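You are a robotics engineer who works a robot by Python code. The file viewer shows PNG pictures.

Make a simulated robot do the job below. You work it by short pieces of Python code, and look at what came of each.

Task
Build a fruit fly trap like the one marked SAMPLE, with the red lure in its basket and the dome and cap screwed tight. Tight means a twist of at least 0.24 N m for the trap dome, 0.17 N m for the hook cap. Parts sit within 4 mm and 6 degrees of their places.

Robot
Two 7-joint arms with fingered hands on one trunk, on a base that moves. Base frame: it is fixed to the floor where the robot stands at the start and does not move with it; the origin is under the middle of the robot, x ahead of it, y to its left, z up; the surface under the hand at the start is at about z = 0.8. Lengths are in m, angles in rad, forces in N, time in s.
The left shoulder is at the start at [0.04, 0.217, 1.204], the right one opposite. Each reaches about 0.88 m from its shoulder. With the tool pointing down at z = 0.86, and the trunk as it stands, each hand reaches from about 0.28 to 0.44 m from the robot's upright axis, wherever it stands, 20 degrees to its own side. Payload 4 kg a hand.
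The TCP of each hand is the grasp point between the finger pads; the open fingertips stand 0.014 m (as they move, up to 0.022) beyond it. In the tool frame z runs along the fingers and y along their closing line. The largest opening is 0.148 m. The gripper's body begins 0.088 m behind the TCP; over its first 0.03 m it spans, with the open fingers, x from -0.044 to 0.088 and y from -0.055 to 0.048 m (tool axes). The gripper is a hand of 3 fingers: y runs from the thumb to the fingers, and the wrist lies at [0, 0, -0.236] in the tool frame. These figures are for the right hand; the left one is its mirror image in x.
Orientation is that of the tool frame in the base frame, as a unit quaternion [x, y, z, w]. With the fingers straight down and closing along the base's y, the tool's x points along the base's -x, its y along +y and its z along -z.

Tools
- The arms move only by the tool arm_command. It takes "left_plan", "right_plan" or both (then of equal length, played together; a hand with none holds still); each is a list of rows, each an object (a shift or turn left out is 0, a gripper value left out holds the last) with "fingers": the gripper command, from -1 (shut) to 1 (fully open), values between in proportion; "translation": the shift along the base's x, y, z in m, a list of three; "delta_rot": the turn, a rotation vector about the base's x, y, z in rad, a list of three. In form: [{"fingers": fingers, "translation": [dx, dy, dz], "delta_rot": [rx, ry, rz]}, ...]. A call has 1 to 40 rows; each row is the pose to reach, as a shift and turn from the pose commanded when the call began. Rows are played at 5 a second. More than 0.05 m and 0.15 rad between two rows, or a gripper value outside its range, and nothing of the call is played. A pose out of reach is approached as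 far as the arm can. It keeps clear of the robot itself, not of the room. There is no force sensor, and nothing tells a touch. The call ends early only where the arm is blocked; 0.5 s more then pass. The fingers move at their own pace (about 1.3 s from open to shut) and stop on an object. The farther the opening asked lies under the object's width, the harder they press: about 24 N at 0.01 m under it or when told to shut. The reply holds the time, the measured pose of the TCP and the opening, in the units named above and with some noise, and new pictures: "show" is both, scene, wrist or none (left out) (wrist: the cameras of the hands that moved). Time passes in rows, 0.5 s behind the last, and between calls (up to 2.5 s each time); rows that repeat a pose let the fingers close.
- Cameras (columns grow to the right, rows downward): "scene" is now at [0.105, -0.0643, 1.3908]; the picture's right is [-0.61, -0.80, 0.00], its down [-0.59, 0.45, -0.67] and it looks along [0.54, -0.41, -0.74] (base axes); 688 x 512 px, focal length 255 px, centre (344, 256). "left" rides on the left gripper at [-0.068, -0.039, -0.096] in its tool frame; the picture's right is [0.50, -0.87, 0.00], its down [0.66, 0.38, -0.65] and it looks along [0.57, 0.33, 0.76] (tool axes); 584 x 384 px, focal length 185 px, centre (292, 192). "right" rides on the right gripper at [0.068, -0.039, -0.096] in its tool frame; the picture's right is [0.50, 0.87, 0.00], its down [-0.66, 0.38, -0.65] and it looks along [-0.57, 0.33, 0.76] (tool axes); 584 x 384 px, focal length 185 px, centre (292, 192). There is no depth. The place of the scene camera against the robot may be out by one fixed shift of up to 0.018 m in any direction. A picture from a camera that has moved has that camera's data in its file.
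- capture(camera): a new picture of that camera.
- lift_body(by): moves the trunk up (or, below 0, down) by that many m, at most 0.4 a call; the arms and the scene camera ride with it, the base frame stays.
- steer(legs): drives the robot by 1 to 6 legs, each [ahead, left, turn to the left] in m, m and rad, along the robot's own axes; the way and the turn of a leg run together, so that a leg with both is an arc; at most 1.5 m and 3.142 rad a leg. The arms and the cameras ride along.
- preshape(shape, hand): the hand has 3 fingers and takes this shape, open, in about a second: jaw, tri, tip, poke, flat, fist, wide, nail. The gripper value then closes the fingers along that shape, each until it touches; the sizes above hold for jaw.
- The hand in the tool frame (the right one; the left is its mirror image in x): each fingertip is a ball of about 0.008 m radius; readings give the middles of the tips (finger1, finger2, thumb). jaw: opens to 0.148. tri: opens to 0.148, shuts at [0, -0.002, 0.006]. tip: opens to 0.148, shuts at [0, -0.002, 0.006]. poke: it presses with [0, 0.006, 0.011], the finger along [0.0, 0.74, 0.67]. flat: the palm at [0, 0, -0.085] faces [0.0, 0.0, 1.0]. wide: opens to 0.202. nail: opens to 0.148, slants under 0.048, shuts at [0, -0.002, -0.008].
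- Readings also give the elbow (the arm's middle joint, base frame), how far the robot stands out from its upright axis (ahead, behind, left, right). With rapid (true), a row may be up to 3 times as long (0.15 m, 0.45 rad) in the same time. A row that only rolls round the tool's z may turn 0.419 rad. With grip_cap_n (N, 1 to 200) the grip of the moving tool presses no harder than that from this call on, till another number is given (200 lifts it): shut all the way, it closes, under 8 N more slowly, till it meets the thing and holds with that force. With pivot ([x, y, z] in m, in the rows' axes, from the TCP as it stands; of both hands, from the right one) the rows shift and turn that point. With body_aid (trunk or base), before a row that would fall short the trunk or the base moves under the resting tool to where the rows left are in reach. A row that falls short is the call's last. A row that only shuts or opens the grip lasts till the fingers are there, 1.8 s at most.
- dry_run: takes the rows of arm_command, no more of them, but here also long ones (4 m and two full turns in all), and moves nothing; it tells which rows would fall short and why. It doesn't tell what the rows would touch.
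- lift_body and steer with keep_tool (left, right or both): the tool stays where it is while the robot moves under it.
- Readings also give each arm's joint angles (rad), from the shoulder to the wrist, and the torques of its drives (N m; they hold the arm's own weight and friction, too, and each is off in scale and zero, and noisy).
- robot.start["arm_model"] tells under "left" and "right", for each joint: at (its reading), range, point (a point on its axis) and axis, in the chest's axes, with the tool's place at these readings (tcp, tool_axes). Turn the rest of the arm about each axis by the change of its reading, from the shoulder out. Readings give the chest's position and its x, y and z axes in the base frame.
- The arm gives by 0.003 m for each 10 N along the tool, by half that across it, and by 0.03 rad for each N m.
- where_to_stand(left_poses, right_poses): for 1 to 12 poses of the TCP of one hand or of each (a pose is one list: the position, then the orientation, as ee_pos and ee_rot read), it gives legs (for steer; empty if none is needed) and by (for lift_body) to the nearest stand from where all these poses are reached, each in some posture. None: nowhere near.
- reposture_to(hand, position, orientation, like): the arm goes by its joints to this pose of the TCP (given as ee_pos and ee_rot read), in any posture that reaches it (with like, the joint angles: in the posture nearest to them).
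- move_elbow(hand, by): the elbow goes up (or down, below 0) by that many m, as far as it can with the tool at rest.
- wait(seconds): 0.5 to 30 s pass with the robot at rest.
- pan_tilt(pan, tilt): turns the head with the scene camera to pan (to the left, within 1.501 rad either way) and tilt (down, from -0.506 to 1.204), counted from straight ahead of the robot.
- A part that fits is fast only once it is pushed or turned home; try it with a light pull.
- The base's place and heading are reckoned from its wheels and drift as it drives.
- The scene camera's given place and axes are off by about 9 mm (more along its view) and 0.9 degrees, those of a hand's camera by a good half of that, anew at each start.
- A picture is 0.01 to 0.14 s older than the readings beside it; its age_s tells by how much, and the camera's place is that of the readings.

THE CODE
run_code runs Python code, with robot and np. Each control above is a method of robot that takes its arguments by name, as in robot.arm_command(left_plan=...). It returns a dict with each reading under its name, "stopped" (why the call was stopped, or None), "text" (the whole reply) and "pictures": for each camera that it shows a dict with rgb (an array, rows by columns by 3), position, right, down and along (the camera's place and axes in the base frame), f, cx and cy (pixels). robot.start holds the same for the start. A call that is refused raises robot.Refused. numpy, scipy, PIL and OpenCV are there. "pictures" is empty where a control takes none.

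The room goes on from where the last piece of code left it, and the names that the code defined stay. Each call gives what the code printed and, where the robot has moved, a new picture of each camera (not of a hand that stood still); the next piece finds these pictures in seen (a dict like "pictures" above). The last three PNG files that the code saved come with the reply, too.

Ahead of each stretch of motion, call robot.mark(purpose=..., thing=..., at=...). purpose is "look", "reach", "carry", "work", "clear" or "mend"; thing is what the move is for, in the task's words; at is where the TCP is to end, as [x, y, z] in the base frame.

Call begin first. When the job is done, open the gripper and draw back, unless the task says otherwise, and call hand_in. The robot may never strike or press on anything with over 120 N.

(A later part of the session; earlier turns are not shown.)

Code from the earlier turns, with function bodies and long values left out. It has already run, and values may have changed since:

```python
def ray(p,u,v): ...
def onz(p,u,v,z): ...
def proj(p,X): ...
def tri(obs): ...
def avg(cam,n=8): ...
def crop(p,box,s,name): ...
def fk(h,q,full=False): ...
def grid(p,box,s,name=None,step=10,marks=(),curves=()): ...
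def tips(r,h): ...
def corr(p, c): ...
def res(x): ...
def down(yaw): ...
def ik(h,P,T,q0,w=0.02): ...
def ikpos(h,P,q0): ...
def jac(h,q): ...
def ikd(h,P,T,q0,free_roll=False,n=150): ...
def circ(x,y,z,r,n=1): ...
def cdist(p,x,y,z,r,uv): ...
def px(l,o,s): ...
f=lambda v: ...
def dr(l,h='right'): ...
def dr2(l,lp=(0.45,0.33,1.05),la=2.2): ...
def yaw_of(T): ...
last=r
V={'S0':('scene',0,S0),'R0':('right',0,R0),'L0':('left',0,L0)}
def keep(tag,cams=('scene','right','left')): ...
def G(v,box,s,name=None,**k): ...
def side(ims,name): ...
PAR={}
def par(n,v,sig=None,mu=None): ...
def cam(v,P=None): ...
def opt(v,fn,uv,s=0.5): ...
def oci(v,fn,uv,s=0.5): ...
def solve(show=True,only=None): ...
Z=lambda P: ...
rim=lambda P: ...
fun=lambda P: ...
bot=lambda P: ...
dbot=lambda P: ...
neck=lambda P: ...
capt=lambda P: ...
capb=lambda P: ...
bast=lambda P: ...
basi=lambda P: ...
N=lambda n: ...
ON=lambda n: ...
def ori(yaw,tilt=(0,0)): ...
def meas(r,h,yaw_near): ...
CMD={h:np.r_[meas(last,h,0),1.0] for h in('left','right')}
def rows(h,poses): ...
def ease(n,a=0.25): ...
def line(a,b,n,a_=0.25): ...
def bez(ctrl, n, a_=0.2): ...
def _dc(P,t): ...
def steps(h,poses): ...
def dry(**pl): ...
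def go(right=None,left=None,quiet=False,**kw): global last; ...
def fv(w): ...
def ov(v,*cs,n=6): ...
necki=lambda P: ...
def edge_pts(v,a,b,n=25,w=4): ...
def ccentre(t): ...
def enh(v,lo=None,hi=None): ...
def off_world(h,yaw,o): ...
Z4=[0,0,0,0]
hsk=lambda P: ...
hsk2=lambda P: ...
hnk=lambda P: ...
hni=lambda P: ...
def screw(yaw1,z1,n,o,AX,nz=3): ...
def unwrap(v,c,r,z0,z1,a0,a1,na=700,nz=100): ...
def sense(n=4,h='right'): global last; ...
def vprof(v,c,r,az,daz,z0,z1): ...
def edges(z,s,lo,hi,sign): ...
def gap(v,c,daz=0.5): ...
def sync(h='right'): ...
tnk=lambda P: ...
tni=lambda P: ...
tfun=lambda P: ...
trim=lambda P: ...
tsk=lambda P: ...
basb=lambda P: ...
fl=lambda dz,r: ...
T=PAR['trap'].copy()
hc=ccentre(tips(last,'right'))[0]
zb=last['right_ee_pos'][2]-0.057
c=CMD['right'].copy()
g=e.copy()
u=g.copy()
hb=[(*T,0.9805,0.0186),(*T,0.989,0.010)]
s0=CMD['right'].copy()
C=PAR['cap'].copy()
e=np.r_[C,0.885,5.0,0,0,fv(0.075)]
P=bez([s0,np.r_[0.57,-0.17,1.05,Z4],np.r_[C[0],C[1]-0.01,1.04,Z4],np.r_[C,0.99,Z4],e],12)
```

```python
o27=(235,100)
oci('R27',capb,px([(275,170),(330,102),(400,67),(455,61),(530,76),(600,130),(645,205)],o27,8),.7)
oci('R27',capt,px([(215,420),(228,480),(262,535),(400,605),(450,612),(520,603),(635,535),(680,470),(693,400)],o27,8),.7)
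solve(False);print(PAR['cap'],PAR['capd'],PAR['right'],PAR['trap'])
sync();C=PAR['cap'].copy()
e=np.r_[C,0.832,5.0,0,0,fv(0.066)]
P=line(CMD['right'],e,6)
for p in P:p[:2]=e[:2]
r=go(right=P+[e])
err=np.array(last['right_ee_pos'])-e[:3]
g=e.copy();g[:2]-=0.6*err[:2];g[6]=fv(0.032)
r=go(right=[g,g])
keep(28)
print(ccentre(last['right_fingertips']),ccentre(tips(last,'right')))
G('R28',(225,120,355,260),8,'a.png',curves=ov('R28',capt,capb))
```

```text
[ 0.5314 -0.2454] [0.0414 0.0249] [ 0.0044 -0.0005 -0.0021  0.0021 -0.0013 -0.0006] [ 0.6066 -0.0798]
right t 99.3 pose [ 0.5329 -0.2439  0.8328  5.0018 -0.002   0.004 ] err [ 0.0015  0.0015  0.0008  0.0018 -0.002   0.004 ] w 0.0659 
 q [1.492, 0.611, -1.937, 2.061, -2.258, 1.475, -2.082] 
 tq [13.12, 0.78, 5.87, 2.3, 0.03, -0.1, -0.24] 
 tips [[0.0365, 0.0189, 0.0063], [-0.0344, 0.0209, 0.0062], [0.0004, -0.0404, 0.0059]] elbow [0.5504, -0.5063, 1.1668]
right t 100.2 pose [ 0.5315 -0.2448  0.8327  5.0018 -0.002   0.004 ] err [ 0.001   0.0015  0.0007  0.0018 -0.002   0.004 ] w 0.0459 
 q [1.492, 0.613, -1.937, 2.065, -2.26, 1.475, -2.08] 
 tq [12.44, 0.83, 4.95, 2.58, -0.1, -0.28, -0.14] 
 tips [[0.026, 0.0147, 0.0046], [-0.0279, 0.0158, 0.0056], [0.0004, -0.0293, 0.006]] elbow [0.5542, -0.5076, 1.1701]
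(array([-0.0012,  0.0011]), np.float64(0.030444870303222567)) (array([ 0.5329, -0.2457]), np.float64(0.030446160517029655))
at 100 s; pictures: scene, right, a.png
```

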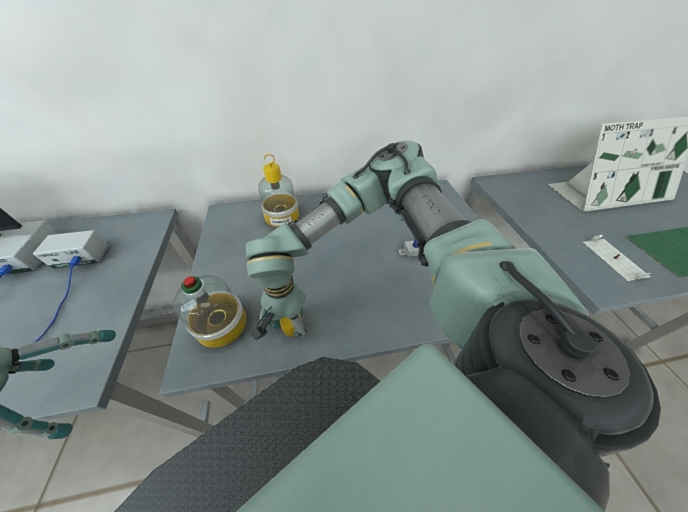

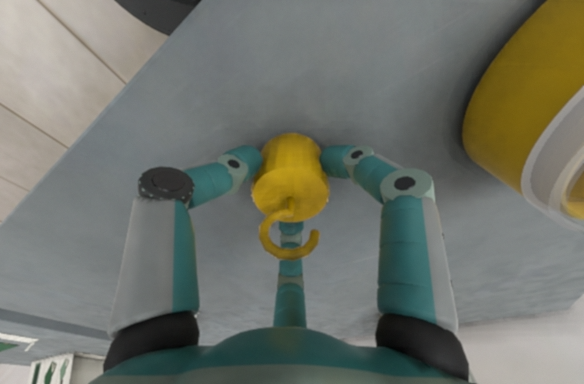

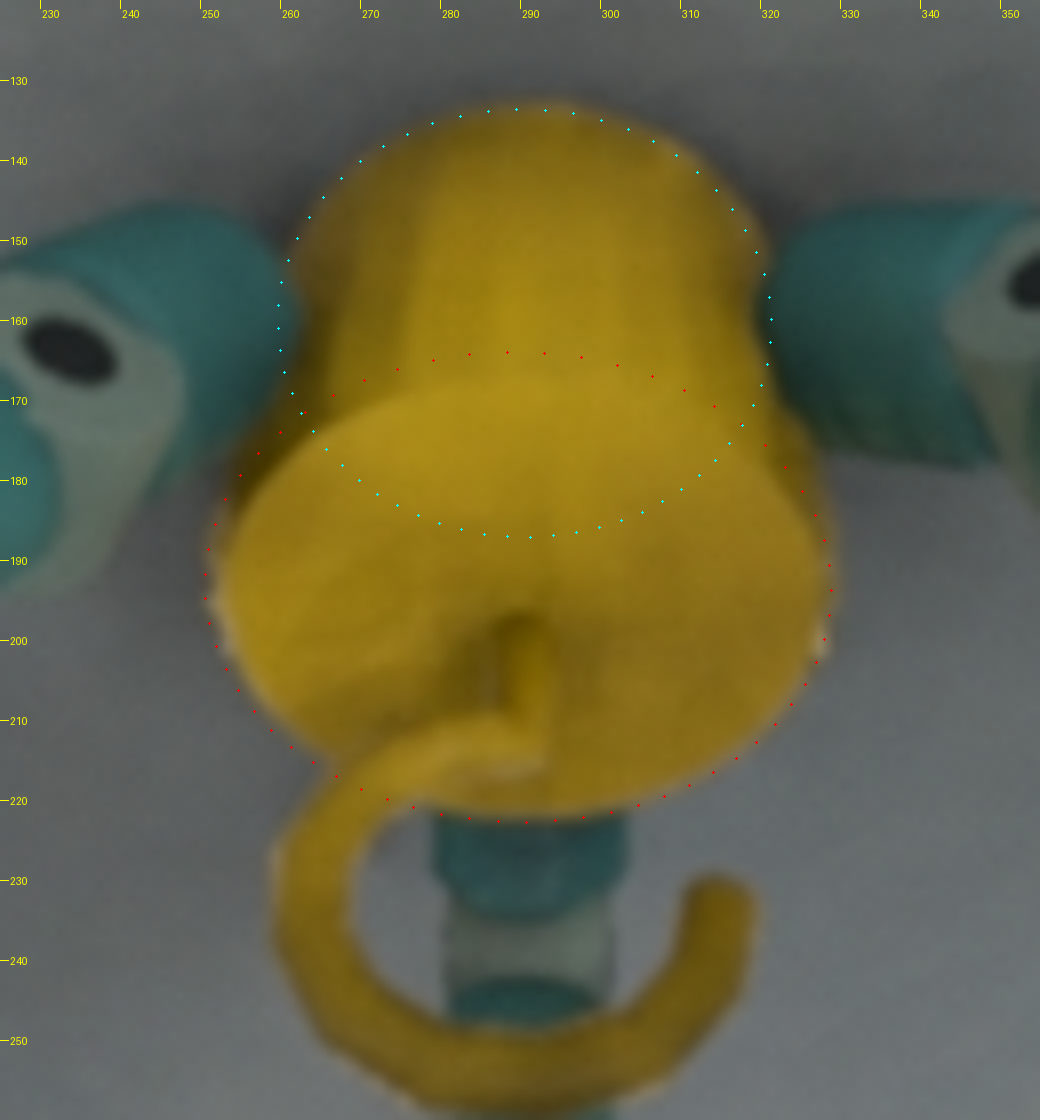

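```python
T=PAR['trap'].copy();o=np.array([-0.0006,0.0005])
s0=CMD['right'].copy();e=np.r_[T-off_world('right',5.25,o),1.035,5.25,0,0,s0[6]]
P=bez([s0,np.r_[s0[:2],1.02,Z4],np.r_[s0[0]+0.005,s0[1]+0.01,1.08,Z4],np.r_[e[:2],1.09,Z4],e],14)
print(np.array(P)[:,:3]);dry(right=P)
robot.mark(purpose="carry",thing="hook cap",at=[*map(float,T),0.997])
r=go(right=P+[e])
keep(29)
hc=np.array(last['right_ee_pos'][:2])+off_world('right',5.25,o);zb=last['right_ee_pos'][2]-0.034
hb=[(*T,0.9805,0.0186),tnk,(*hc,zb,0.0249),(*hc,zb+0.042,0.0249)]
G('R29',(240,105,340,230),8,'a.png',curves=ov('R29',*hb,n=10))
G('S29',(150,240,225,310),14,'b.png',curves=ov('S29',*hb,n=12))
G('L29',(255,225,335,325),10,'c.png',curves=ov('L29',*hb,n=12))
```

```text
[[ 0.5305 -0.2463  0.8449]
 [ 0.5306 -0.2461  0.8687]
 [ 0.531  -0.2453  0.8988]
 [ 0.5319 -0.2433  0.929 ]
 [ 0.5336 -0.2394  0.9588]
 [ 0.5368 -0.2325  0.988 ]
 [ 0.5421 -0.2209  1.0153]
 [ 0.55   -0.2034  1.0385]
 [ 0.5604 -0.1806  1.0551]
 [ 0.5722 -0.1545  1.0644]
 [ 0.5845 -0.1271  1.0667]
 [ 0.5966 -0.1002  1.0609]
 [ 0.6044 -0.0829  1.0472]
 [ 0.6059 -0.0796  1.035 ]]
{'right': array([0.03, 0.02])}
every row is in reach
right fingertips at the last pose, as now bent (base frame): [[0.606, -0.049, 1.03], [0.634, -0.094, 1.029], [0.58, -0.094, 1.029]]
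right t 103.5 pose [ 0.6071 -0.0789  1.0352  5.2503  0.0027  0.0008] err [0.0012 0.0007 0.0002 0.0003 0.0027 0.0008] w 0.0465 
 q [1.857, 0.188, -1.782, 1.457, -1.812, 1.744, -2.723] 
 tq [15.38, 1.66, 6.05, 0.7, -0.18, -0.29, -0.15] 
 tips [[0.026, 0.0147, 0.0046], [-0.0268, 0.0153, 0.0046], [0.0, -0.0297, 0.0059]] elbow [0.5496, -0.3573, 1.2976]
at 104 s; pictures: scene, right, a.png, b.png, c.png
```

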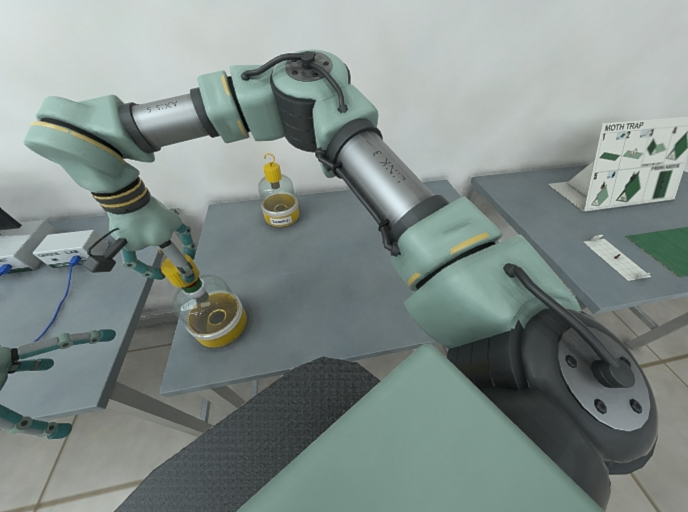

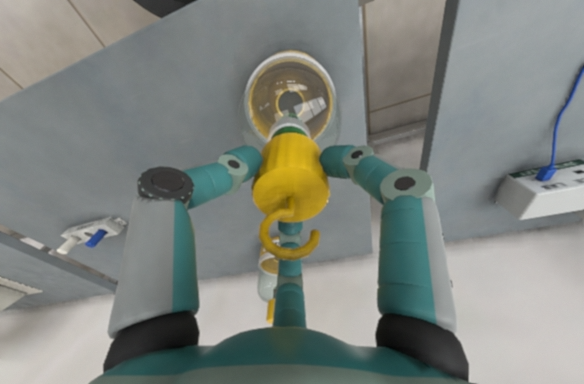

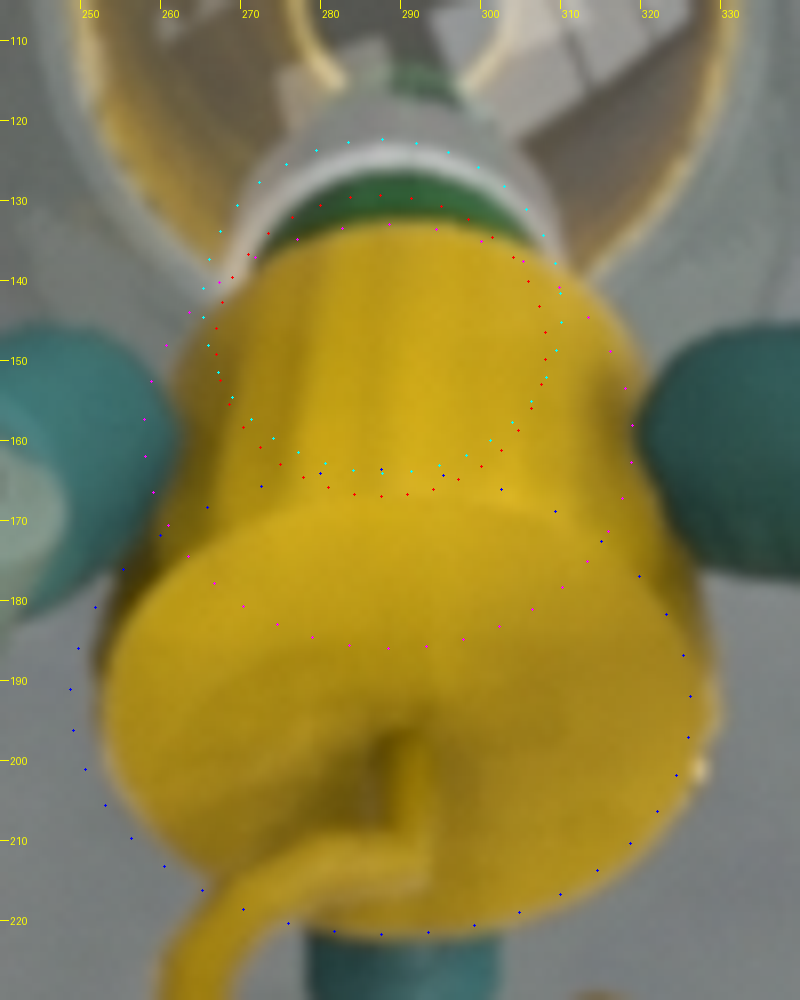

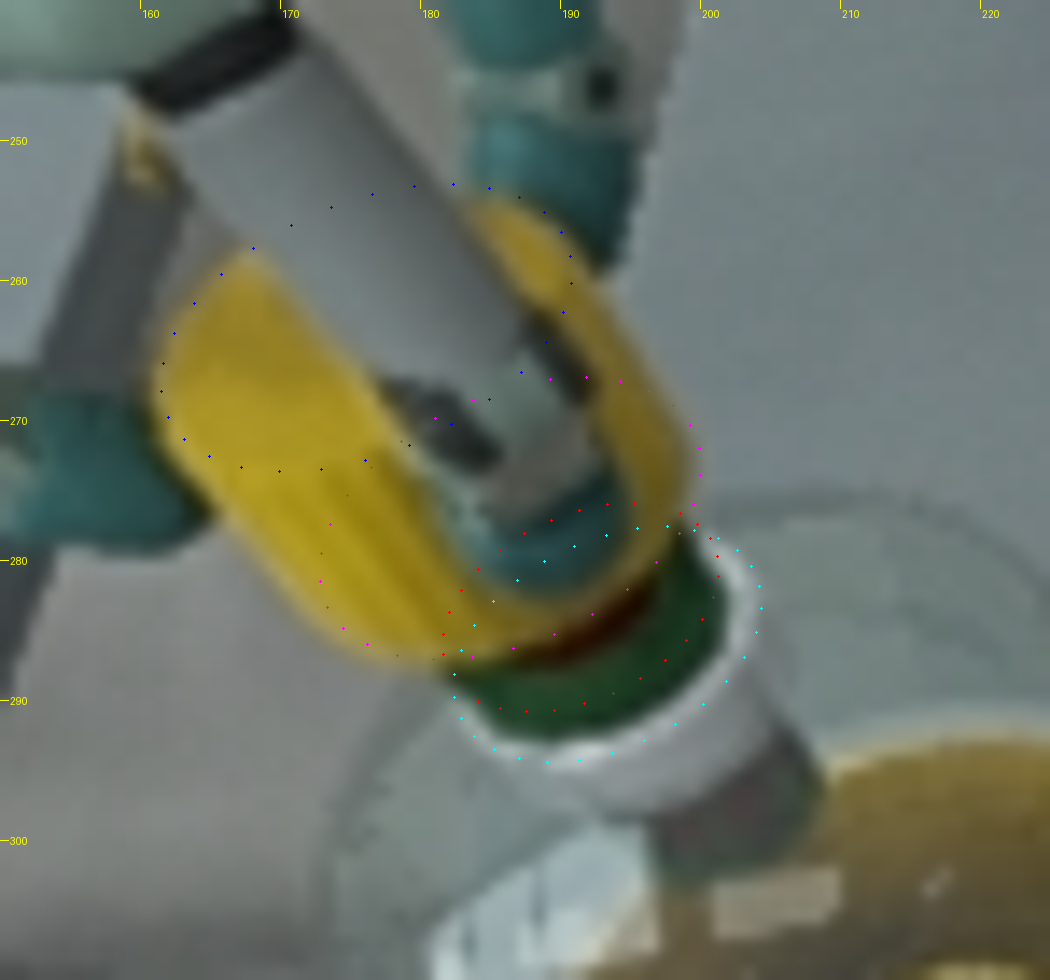

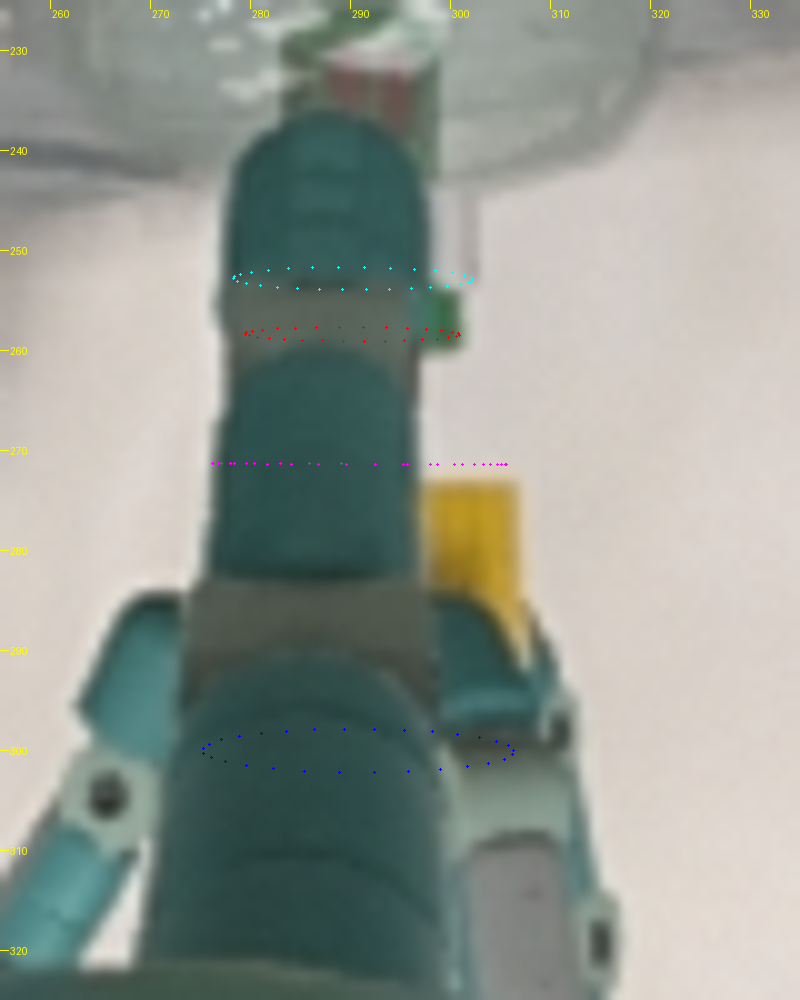

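```python
c=CMD['right'].copy();e=c.copy();e[:2]+=[-0.001,-0.0011];e[2]=0.997
P=line(c,e,10)
for p in P:p[:2]=e[:2]
r=go(right=P)
keep(30)
hc=np.array(last['right_ee_pos'][:2])+off_world('right',5.25,o);zb=last['right_ee_pos'][2]-0.034
hb=[tnk,(*hc,zb,0.0249),(*hc,zb+0.042,0.0249)]
side([G('R30',(240,105,340,230),6,curves=ov('R30',*hb,n=10)),G('L30',(255,215,335,305),9,curves=ov('L30',*hb,n=12))],'a.png')
```

```text
right t 105.8 pose [ 0.6065 -0.0794  0.9989  5.2503  0.0035 -0.002 ] err [ 0.0016  0.0013  0.0019  0.0003  0.0035 -0.002 ] w 0.0465 
 q [1.794, 0.194, -1.801, 1.485, -1.848, 1.682, -2.672] 
 tq [15.53, 2.3, 5.8, 1.35, -0.12, -0.15, -0.17] 
 tips [[0.026, 0.0147, 0.0046], [-0.0268, 0.0164, 0.0049], [0.0, -0.0297, 0.0059]] elbow [0.5551, -0.3592, 1.274]
at 106 s; pictures: scene, right, a.png
```

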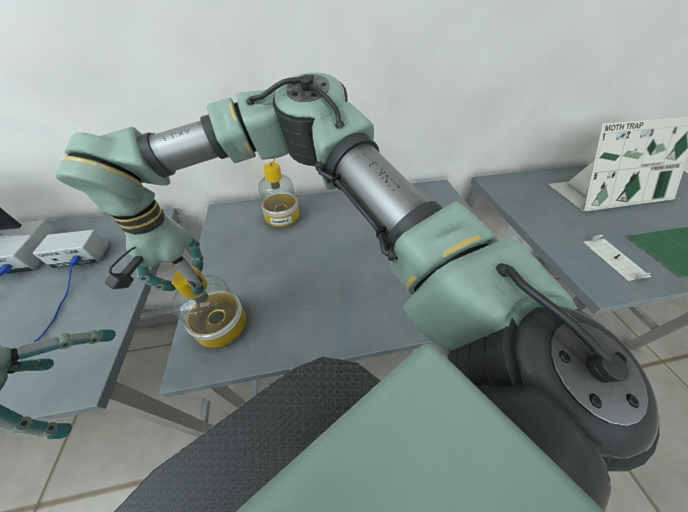

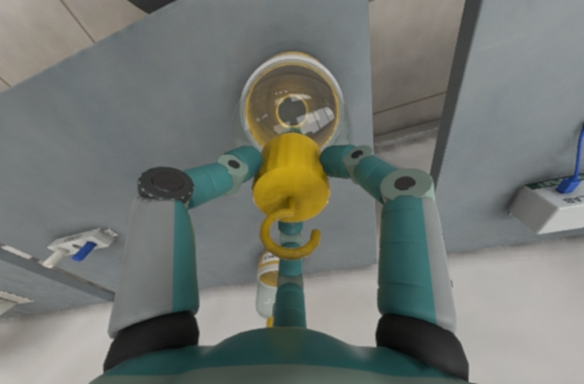

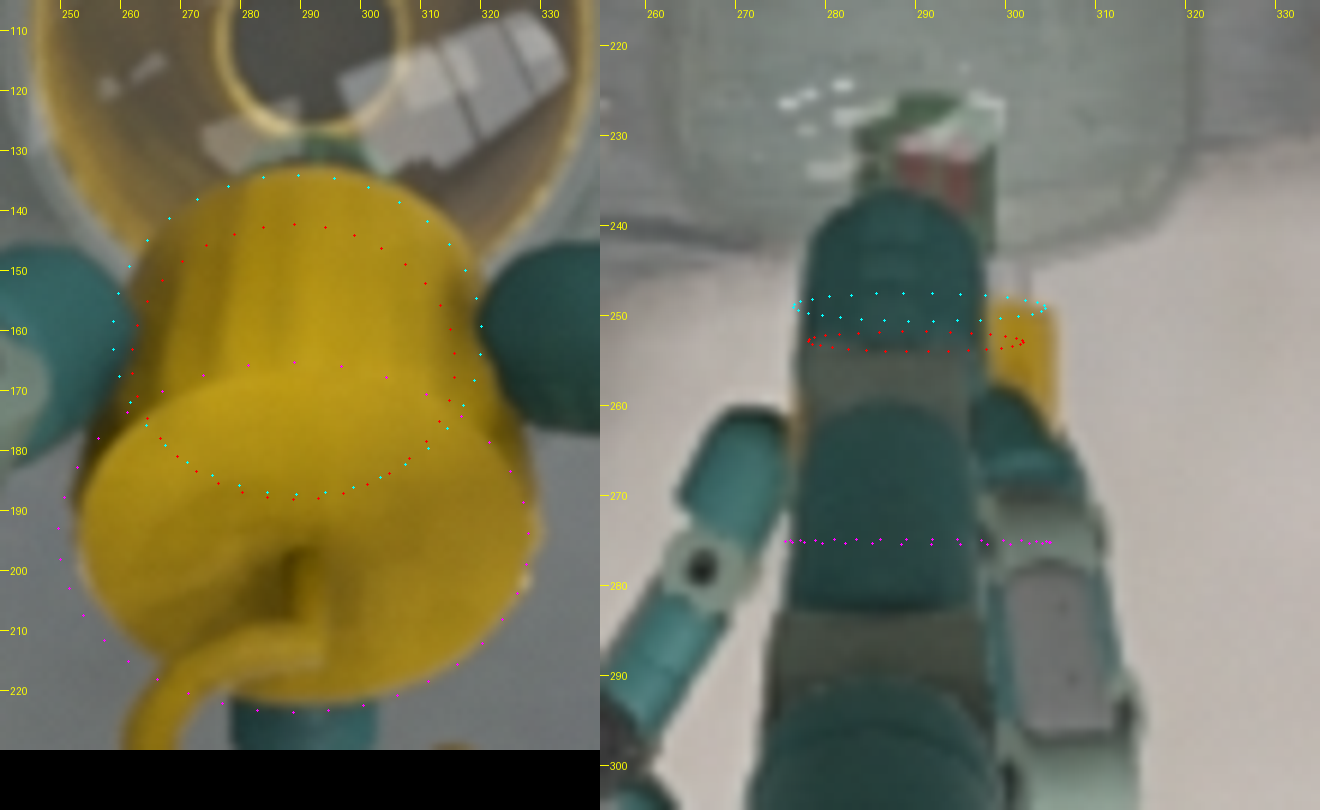

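```python
AX=CMD['right'][:2]+off_world('right',CMD['right'][3],o)-[0.0005,0.0003];print(AX)
CMD['right'][6]=-1.0
P=screw(2.15,0.990,23,o,AX,nz=8);print(steps('right',P))
robot.mark(purpose="work",thing="hook cap",at=[float(AX[0]),float(AX[1]),0.993])
r=go(right=P)
keep(31)
side([G(v,(262,225,322,285),11) for v in('L30','L31')],'a.png')
```

```text
[ 0.6051 -0.0812]
(np.float64(0.0010297248010861595), 0.14260000000000084)
right t 110.9 pose [ 0.6079 -0.0787  0.9953  2.1517  0.0008 -0.0027] err [ 0.002   0.0027  0.0053  0.0017  0.0008 -0.0027] w 0.0476 
 q [1.59, 0.208, -1.504, 1.48, -2.231, 2.007, 0.297] 
 tq [11.54, 0.55, 4.3, 2.34, 0.2, -0.43, -0.12] 
 tips [[0.026, 0.0147, 0.0046], [-0.0267, 0.0154, 0.0044], [0.0, -0.0297, 0.0059]] elbow [0.5635, -0.3594, 1.2139]
at 111 s; pictures: scene, right, a.png
```

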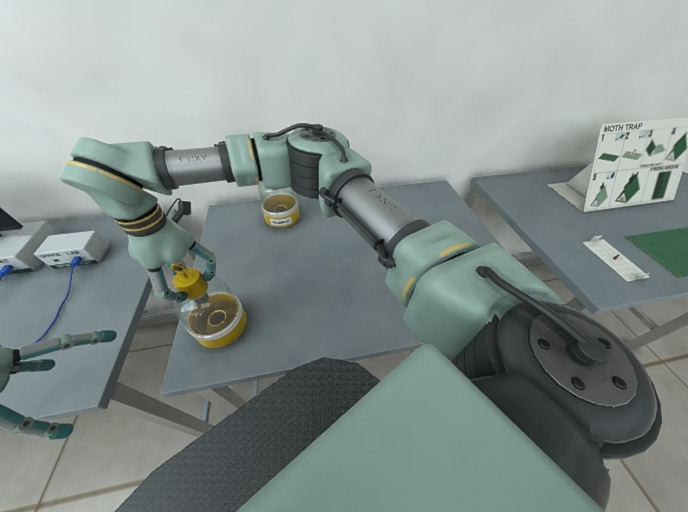

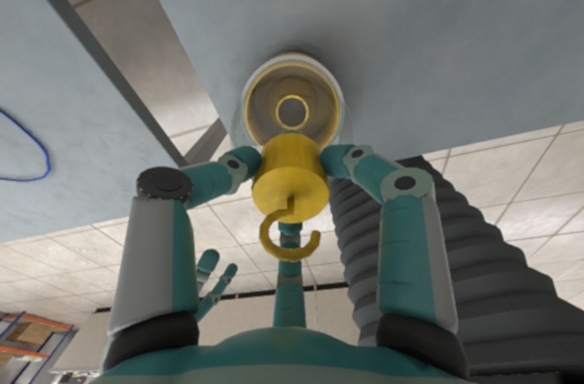

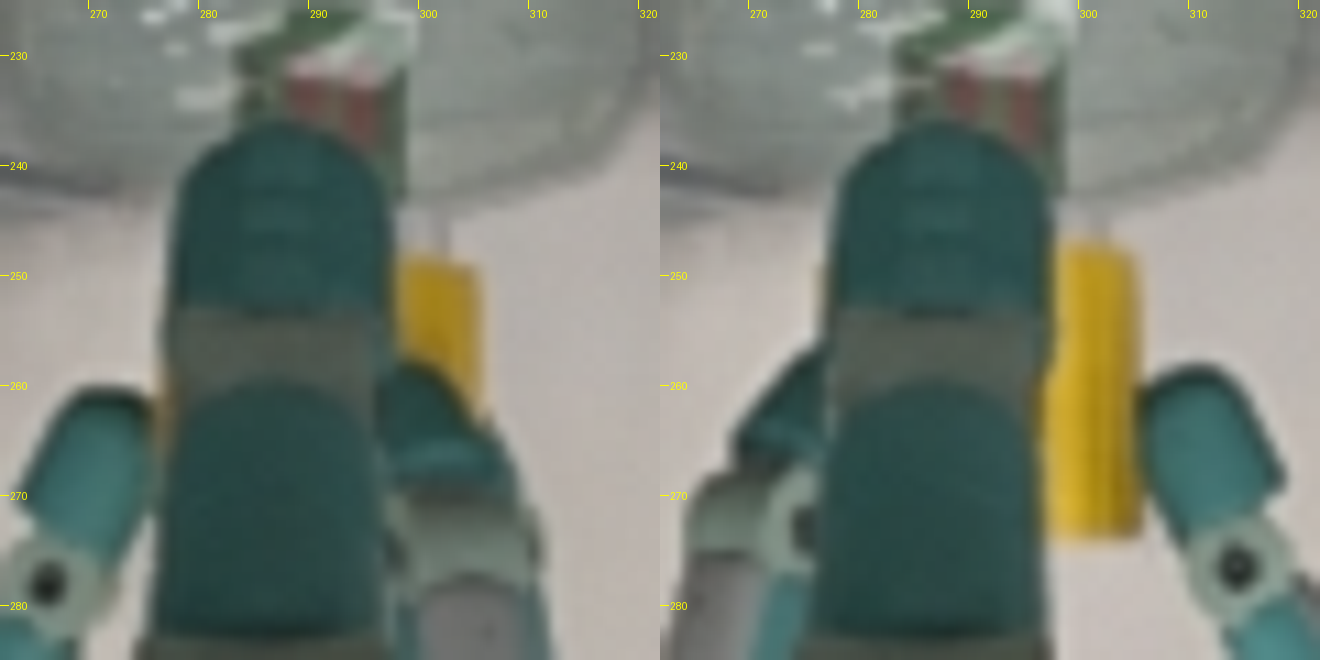

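```python
P=screw(-0.38,0.9825,20,o,AX,nz=12);print(steps('right',P))
r=go(right=P)
T6=sense(3)
keep(32)
side([G(v,(262,225,322,285),11) for v in('L31','L32')],'a.png')
```

```text
(np.float64(0.0006335810549544439), 0.1331578947368426)
right t 115.3 pose [ 0.605  -0.0789  0.992  -0.3822  0.0079 -0.0015] err [ 0.0006  0.0026  0.0095 -0.0022  0.0079 -0.0015] w 0.0491 
 q [1.454, 0.188, -1.299, 1.482, -2.531, 2.26, 2.667] 
 tq [8.02, -0.63, 1.3, 2.06, -0.33, -0.8, -0.16] 
 tips [[0.0245, 0.0147, 0.0052], [-0.0274, 0.015, 0.0043], [0.0, -0.0297, 0.0059]] elbow [0.5642, -0.3557, 1.1672]
[[ 7.85 -0.57  1.12  2.1  -0.22 -1.04 -0.16]
 [ 8.13 -0.69  1.02  2.15 -0.28 -1.01 -0.13]
 [ 7.79 -0.15  1.08  2.46 -0.22 -1.09 -0.17]] 
mean [ 7.9233 -0.47    1.0733  2.2367 -0.24   -1.0467 -0.1533] sd [0.1815 0.2835 0.0503 0.195  0.0346 0.0404 0.0208] 
err [[ 0.0006  0.0027  0.0095 -0.0042  0.0078 -0.0015]
 [ 0.0006  0.0027  0.0095 -0.0042  0.0078 -0.0015]
 [ 0.0006  0.0027  0.0095 -0.0042  0.0078 -0.0015]] 116.8 [1.454, 0.187, -1.299, 1.48, -2.531, 2.262, 2.669] [[0.0245, 0.0147, 0.0052], [-0.0274, 0.015, 0.0043], [0.0, -0.0297, 0.0059]]
at 117 s; pictures: scene, right, a.png
```

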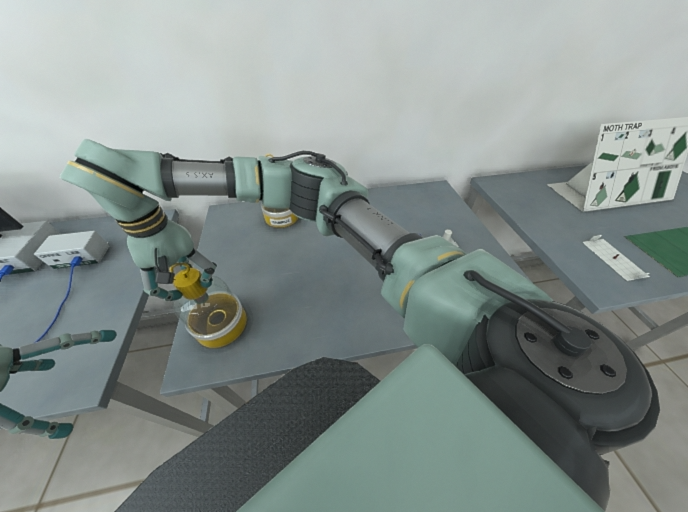

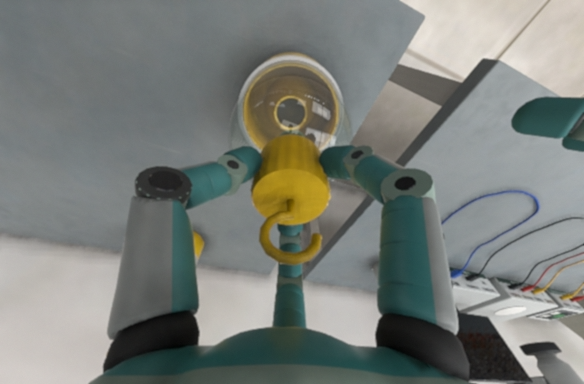

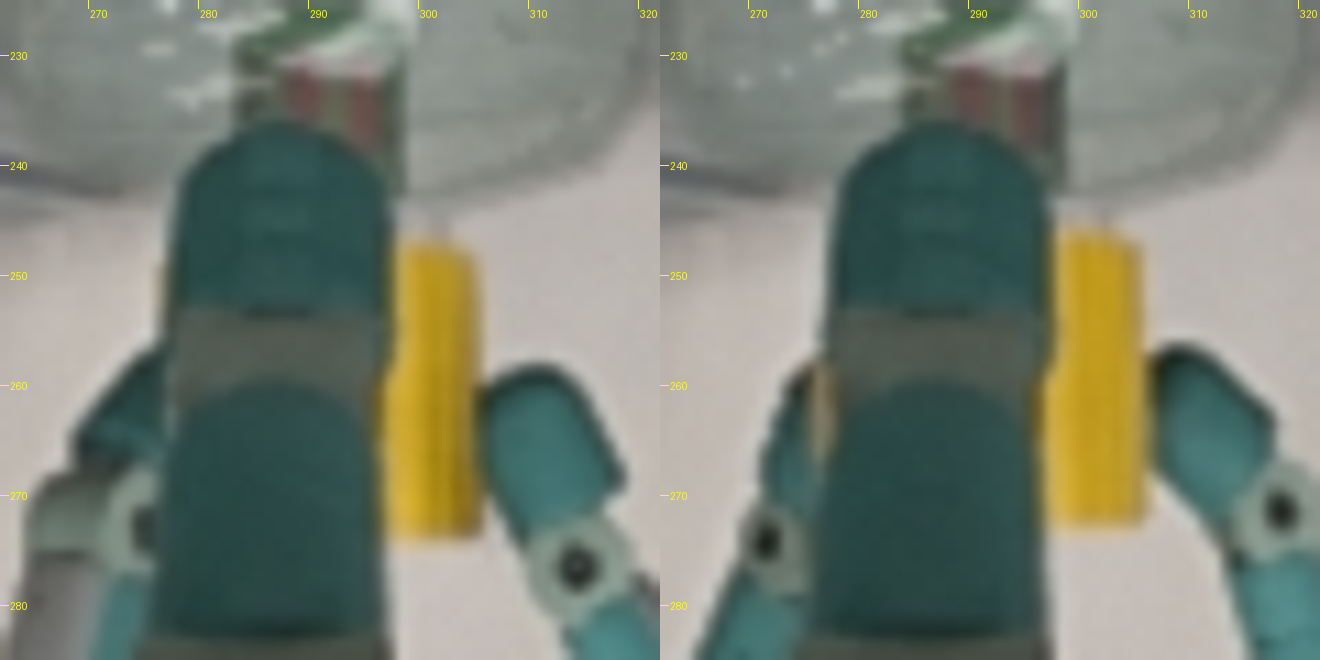

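```python
c=CMD['right'].copy();e=c.copy();e[2]=0.9925;e[:2]+=[0.0003,0.0003]
P=line(c,e,3)
p=e.copy();p[6]=fv(0.068);P+=[p]
for y in(-0.22,0.15,0.55,0.95,1.35,1.75,2.15,2.45,2.6):
    q=p.copy();q[3]=y;P.append(q)
r=go(right=P)
keep(33)
par('trap2',[.606,-.079]);par('capz',1.001)
G('R33',(235,45,350,265),5,'a.png',curves=ov('R33',(*T,1.001,0.0249),(*T,0.959,0.0249),tfun,trim))
```

```text
right t 120.7 pose [ 0.6046 -0.0786  0.9916  2.6031 -0.0082  0.0002] err [-0.0001  0.0026 -0.0009  0.0031 -0.0082  0.0002] w 0.0676 
 q [1.689, 0.202, -1.686, 1.487, -2.019, 1.806, -0.051] 
 tq [15.45, 1.3, 6.06, 1.31, -0.13, -0.35, -0.24] 
 tips [[0.036, 0.021, 0.0058], [-0.0364, 0.0213, 0.0059], [0.0005, -0.0426, 0.0059]] elbow [0.5646, -0.3586, 1.2492]
at 121 s; pictures: scene, right, a.png
```

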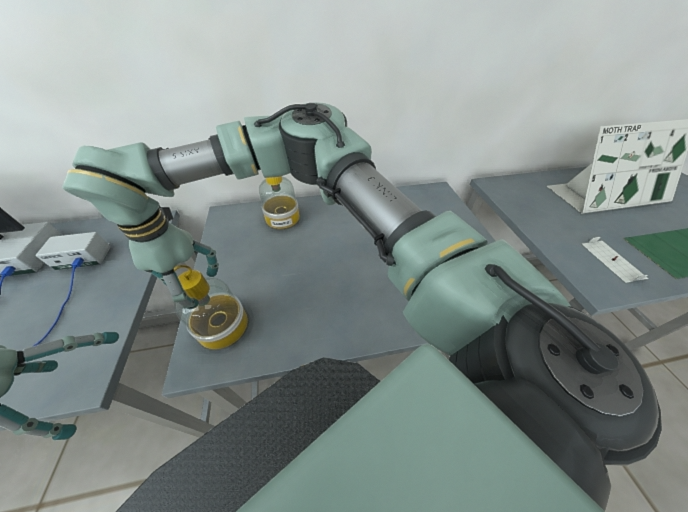

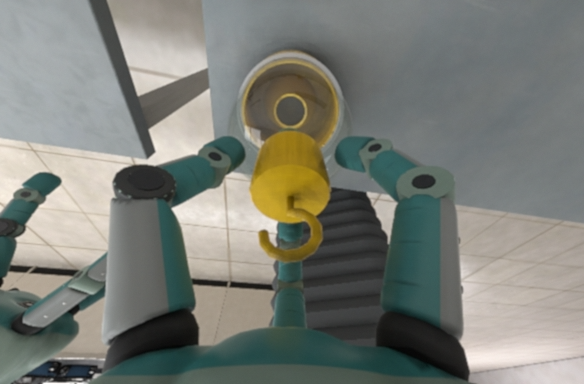

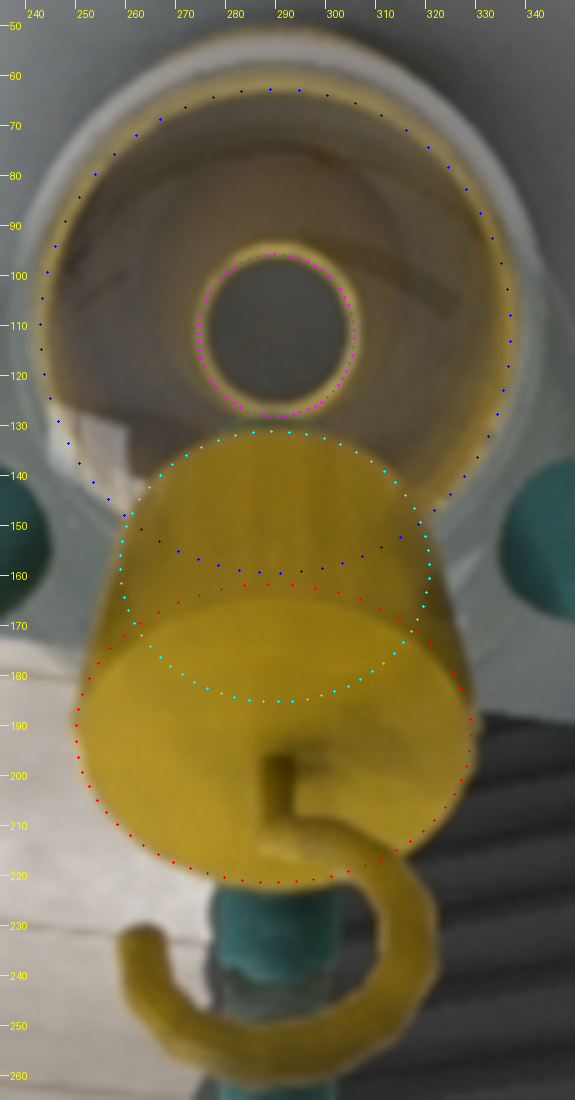

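```python
c=CMD['right'].copy();e=c.copy();e[:3]+=[0.0015,-0.0012,0.002]
g=e.copy();g[6]=-1
r=go(right=[e,g,g],quiet=True)
print(ccentre(last['right_fingertips']),ccentre(tips(last,'right')),last['right_gripper_width'],last['right_ee_pos'],last['right_joint torques'])
keep(34)
o=0.6*ccentre(last['right_fingertips'])[0];AX=CMD['right'][:2]+off_world('right',CMD['right'][3],o)
e=CMD['right'].copy();e[2]-=0.013
P=line(CMD['right'],e,4)
for s in ease(14,0.15):
    p=e.copy();p[3]=2.6-1.8*s;p[:2]=AX-off_world('right',p[3],o);P.append(p)
print(steps('right',P))
r=go(right=P)
T7=sense(3)
keep(35)
side([G(v,(262,215,322,285),10) for v in('L34','L35')],'a.png')
side([G(v,(235,110,345,275),5) for v in('R34','R35')],'b.png')
```

```text
(array([-0.0006, -0.0002]), np.float64(0.030235963907445502)) (array([ 0.6053, -0.0802]), np.float64(0.030238213524064823)) 0.0465 [0.6057, -0.0806, 0.9939] [17.2, 2.69, 6.85, 1.64, -0.02, -0.1, -0.21]
(np.float64(0.003714285714285781), 0.13948339483394878)
right t 127.1 pose [ 0.6079 -0.081   0.9905  0.8074  0.0034 -0.0029] err [ 0.0023  0.0013  0.009   0.0074  0.0034 -0.0029] w 0.0483 
 q [1.55, 0.211, -1.478, 1.485, -2.279, 2.026, 1.628] 
 tq [8.63, 0.63, 2.2, 1.93, 0.49, 0.06, -0.09] 
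 tips [[0.0271, 0.0141, 0.0053], [-0.025, 0.0166, 0.0049], [0.0001, -0.0295, 0.005]] elbow [0.5651, -0.3605, 1.2055]
[[ 8.86  0.62  1.54  2.11  0.67  0.21 -0.17]
 [ 8.65  0.32  1.84  2.35  0.63  0.22 -0.17]
 [ 8.63  0.09  1.4   2.52  0.62  0.2  -0.16]] 
mean [ 8.7133  0.3433  1.5933  2.3267  0.64    0.21   -0.1667] sd [0.1274 0.2658 0.2248 0.206  0.0265 0.01   0.0058] 
err [[ 0.0023  0.0013  0.009   0.0056  0.0034 -0.0029]
 [ 0.0023  0.0013  0.009   0.0056  0.0034 -0.0029]
 [ 0.0023  0.0013  0.009   0.0037  0.0034 -0.0029]] 128.6 [1.55, 0.213, -1.477, 1.485, -2.281, 2.026, 1.632] [[0.0271, 0.0141, 0.0053], [-0.0241, 0.0166, 0.0046], [0.0001, -0.0295, 0.005]]
at 129 s; pictures: scene, right, a.png, b.png
```

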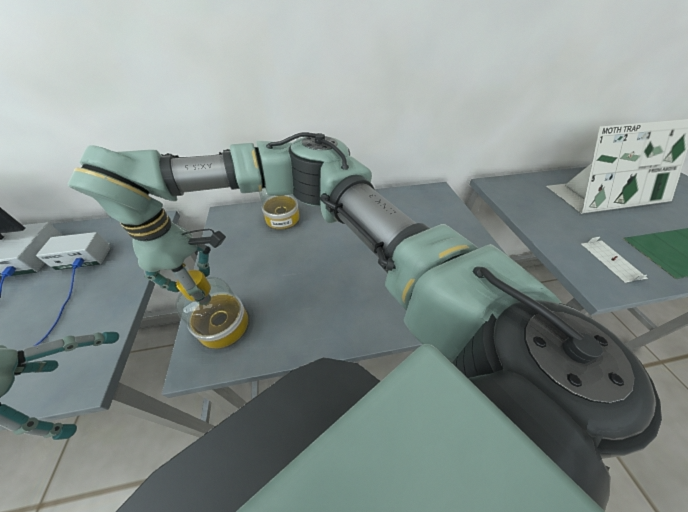

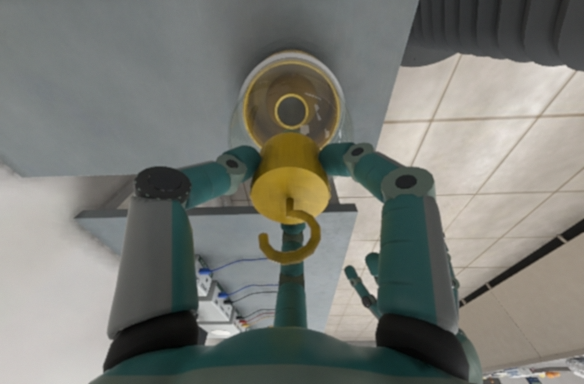

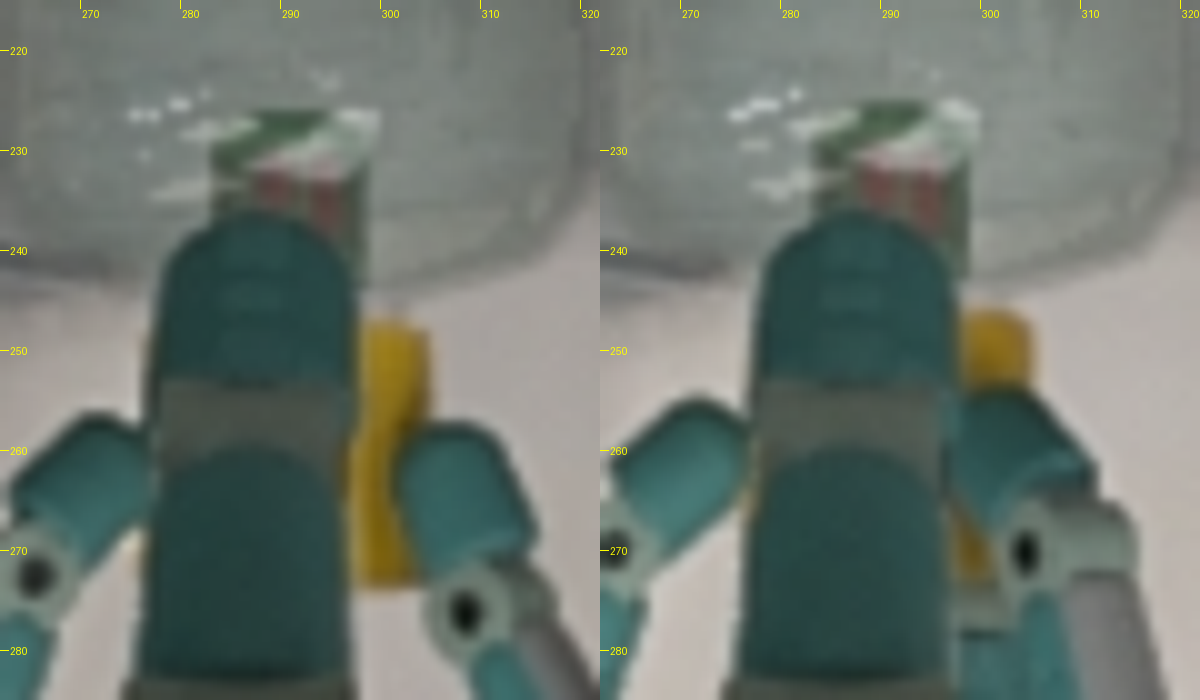

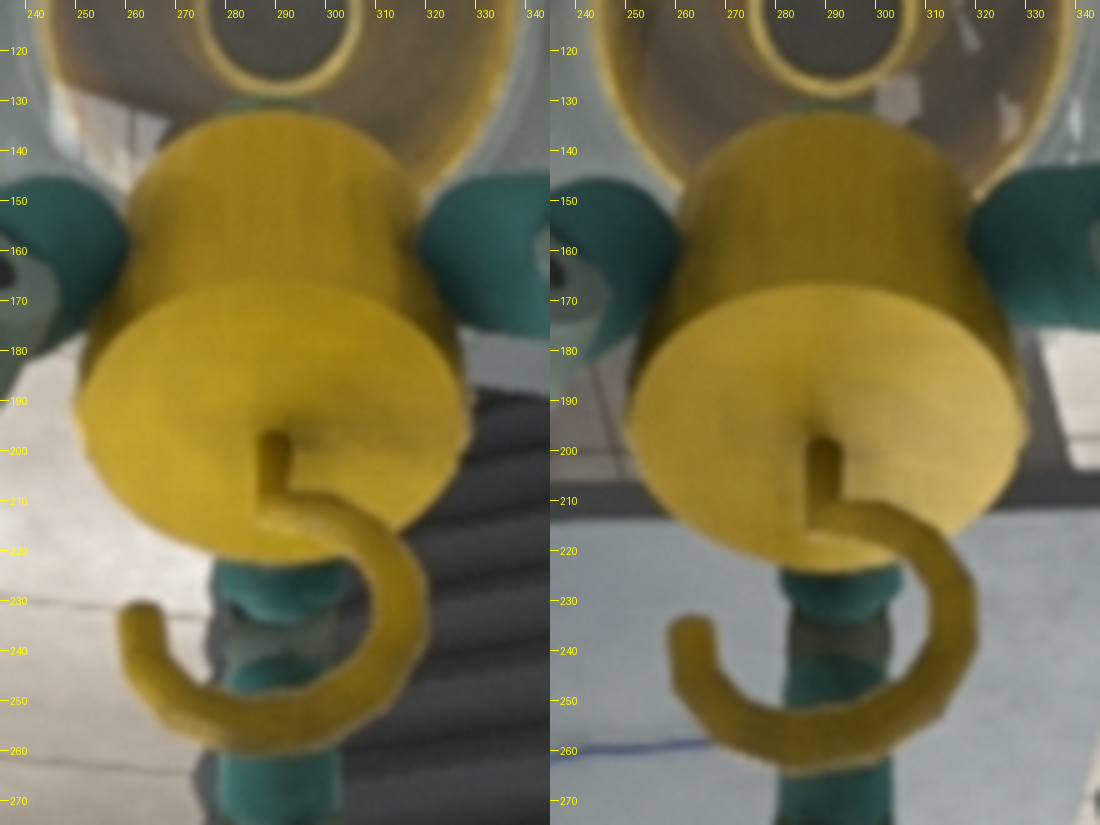

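```python
def vedge(v,u0,u1,v0,v1,sign,kind='yb'):
    g=V[v][2]['rgb'].astype(float)[:,u0:u1].mean(1)
    s={'yb':(g[:,0]+g[:,1])/2-g[:,2],'b':-g[:,2],'l':-g.sum(1)}[kind]
    d=np.diff(s)*sign;vv=np.arange(len(d))+1.0;m=(vv>=v0)&(vv<=v1);i=np.argmax(np.where(m,d,-1e9));k=slice(i-2,i+3);w=np.clip(d[k],0,None)
    return (vv[k]*w).sum()/w.sum()
for v in['L%d'%i for i in range(29,36)]:
    a=vedge(v,299,302,243,252,1,'b');b=vedge(v,286,298,172,180,-1,'b');c=vedge(v,286,298,202,208,-1,'yb');t=vedge(v,298,301,268,280,-1,'b')
    print(v,np.round([a,b,c,a-b,a-c,t-c],2),' sample',np.round([vedge(v,353,362,255,262,1,'b'),vedge(v,352,356,268,275,-1,'b'),vedge(v,354,360,222,229,-1,'b')],2),cam(v)['position'])
# heights above the skirt's lower edge
def hgt(v,c,r,vv,u):
    p=cam(v);o_,d=ray(p,u,vv);dist=np.linalg.norm(np.array(c)-o_[:2])-r;return o_[2]+d[2]/np.linalg.norm(d[:2])*dist
for v in('L32','L33','L34'):
    sx=PAR['shook'][:2]
    print(v,'mine top',hgt(v,T,0,vedge(v,298,301,268,280,-1,'b'),299.5),'skirt',hgt(v,T,0.0638,vedge(v,286,298,172,180,-1,'b'),292),
      'sample top',hgt(v,sx,0,vedge(v,352,356,268,275,-1,'b'),354),'capbot',hgt(v,sx,0.02,vedge(v,353,362,255,262,1,'b'),357),'skirt',hgt(v,sx,0.0638,vedge(v,354,360,222,229,-1,'b'),357),'mine capbot',hgt(v,T,0.018,vedge(v,299,302,243,252,1,'b'),300))
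```

```text
code61:6: RuntimeWarning: invalid value encountered in scalar divide
  return (vv[k]*w).sum()/w.sum()
L29 [   nan 175.29 204.93    nan    nan  72.25]  sample [259.82 271.61 225.59] [0.472  0.2334 1.0017]
L30 [248.74 175.55 204.84  73.19  43.91  66.54]  sample [259.83 271.63 225.6 ] [0.472  0.2339 1.0014]
L31 [247.49 175.13 204.86  72.35  42.63  69.09]  sample [259.8  271.5  225.57] [0.4715 0.2338 1.0017]
L32 [246.48 174.78 204.74  71.7   41.74  68.06]  sample [259.69 271.51 225.53] [0.4706 0.2331 1.0013]
L33 [246.91 175.19 204.89  71.72  42.02  68.63]  sample [259.8 271.6 225.6] [0.4733 0.234  1.0012]
L34 [247.54 175.98 205.74  71.56  41.8   68.18]  sample [259.88 271.6  225.64] [0.4734 0.2341 1.0011]
L35 [246.35 175.65 204.96  70.71  41.39  74.35]  sample [259.76 271.51 225.57] [0.4728 0.2339 1.0015]
L32 mine top 1.0022759907478531 skirt 0.8489847604344837 sample top 0.9987532544453122 capbot 0.9604471471310656 skirt 0.8493992373445053 mine capbot 0.9614939504155733
L33 mine top 1.0034412542878455 skirt 0.8499900583733444 sample top 0.9991608059935656 capbot 0.9609721014778512 skirt 0.8499972094494355 mine capbot 0.9622848604285614
L34 mine top 1.0039433175982009 skirt 0.8513522503024475 sample top 0.9989957004898183 capbot 0.9610751254561211 skirt 0.8499354123280591 mine capbot 0.9631713458615002
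at 129 s; pictures: none, as the robot has not moved
```

```python
P=screw(-0.5,CMD['right'][2]-0.001,10,o,AX,nz=5);print(steps('right',P))
r=go(right=P)
T8=sense(2)
keep(36)
for v in['L35','L36']:
    a=vedge(v,299,302,243,252,1,'b');b=vedge(v,286,298,172,180,-1,'b');c=vedge(v,286,298,202,208,-1,'yb');print(v,np.round([a,b,c,a-b,a-c],2))
side([G(v,(262,215,322,285),10) for v in('L35','L36')],'a.png')
```

```text
(np.float64(0.0002067018914436416), 0.136842105263158)
right t 131.1 pose [ 0.6075 -0.0828  0.9911 -0.4953  0.0048 -0.0054] err [ 0.0018 -0.001   0.0106  0.0047  0.0048 -0.0054] w 0.0483 
 q [1.442, 0.194, -1.309, 1.487, -2.529, 2.236, 2.793] 
 tq [8.22, -0.6, 1.82, 2.99, 0.78, -0.07, -0.15] 
 tips [[0.0271, 0.0141, 0.0053], [-0.0245, 0.0167, 0.0049], [0.0001, -0.0295, 0.005]] elbow [0.5607, -0.3515, 1.1711]
[[ 8.57 -1.3   1.76  2.92  0.88 -0.15 -0.18]
 [ 8.3  -1.48  1.38  2.63  0.84 -0.13 -0.15]] 
mean [ 8.435 -1.39   1.57   2.775  0.86  -0.14  -0.165] sd [0.1909 0.1273 0.2687 0.2051 0.0283 0.0141 0.0212] 
err [[ 0.0018 -0.001   0.0106  0.0028  0.0068 -0.0058]
 [ 0.0018 -0.001   0.0106  0.0028  0.0068 -0.0058]] 132.1 [1.442, 0.194, -1.309, 1.487, -2.529, 2.236, 2.793] [[0.0271, 0.0141, 0.0053], [-0.0245, 0.0167, 0.0049], [0.0001, -0.0295, 0.005]]
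L35 [246.35 175.65 204.96  70.71  41.39]
L36 [246.   175.61 204.96  70.39  41.04]
at 132 s; pictures: scene, right, a.png
```

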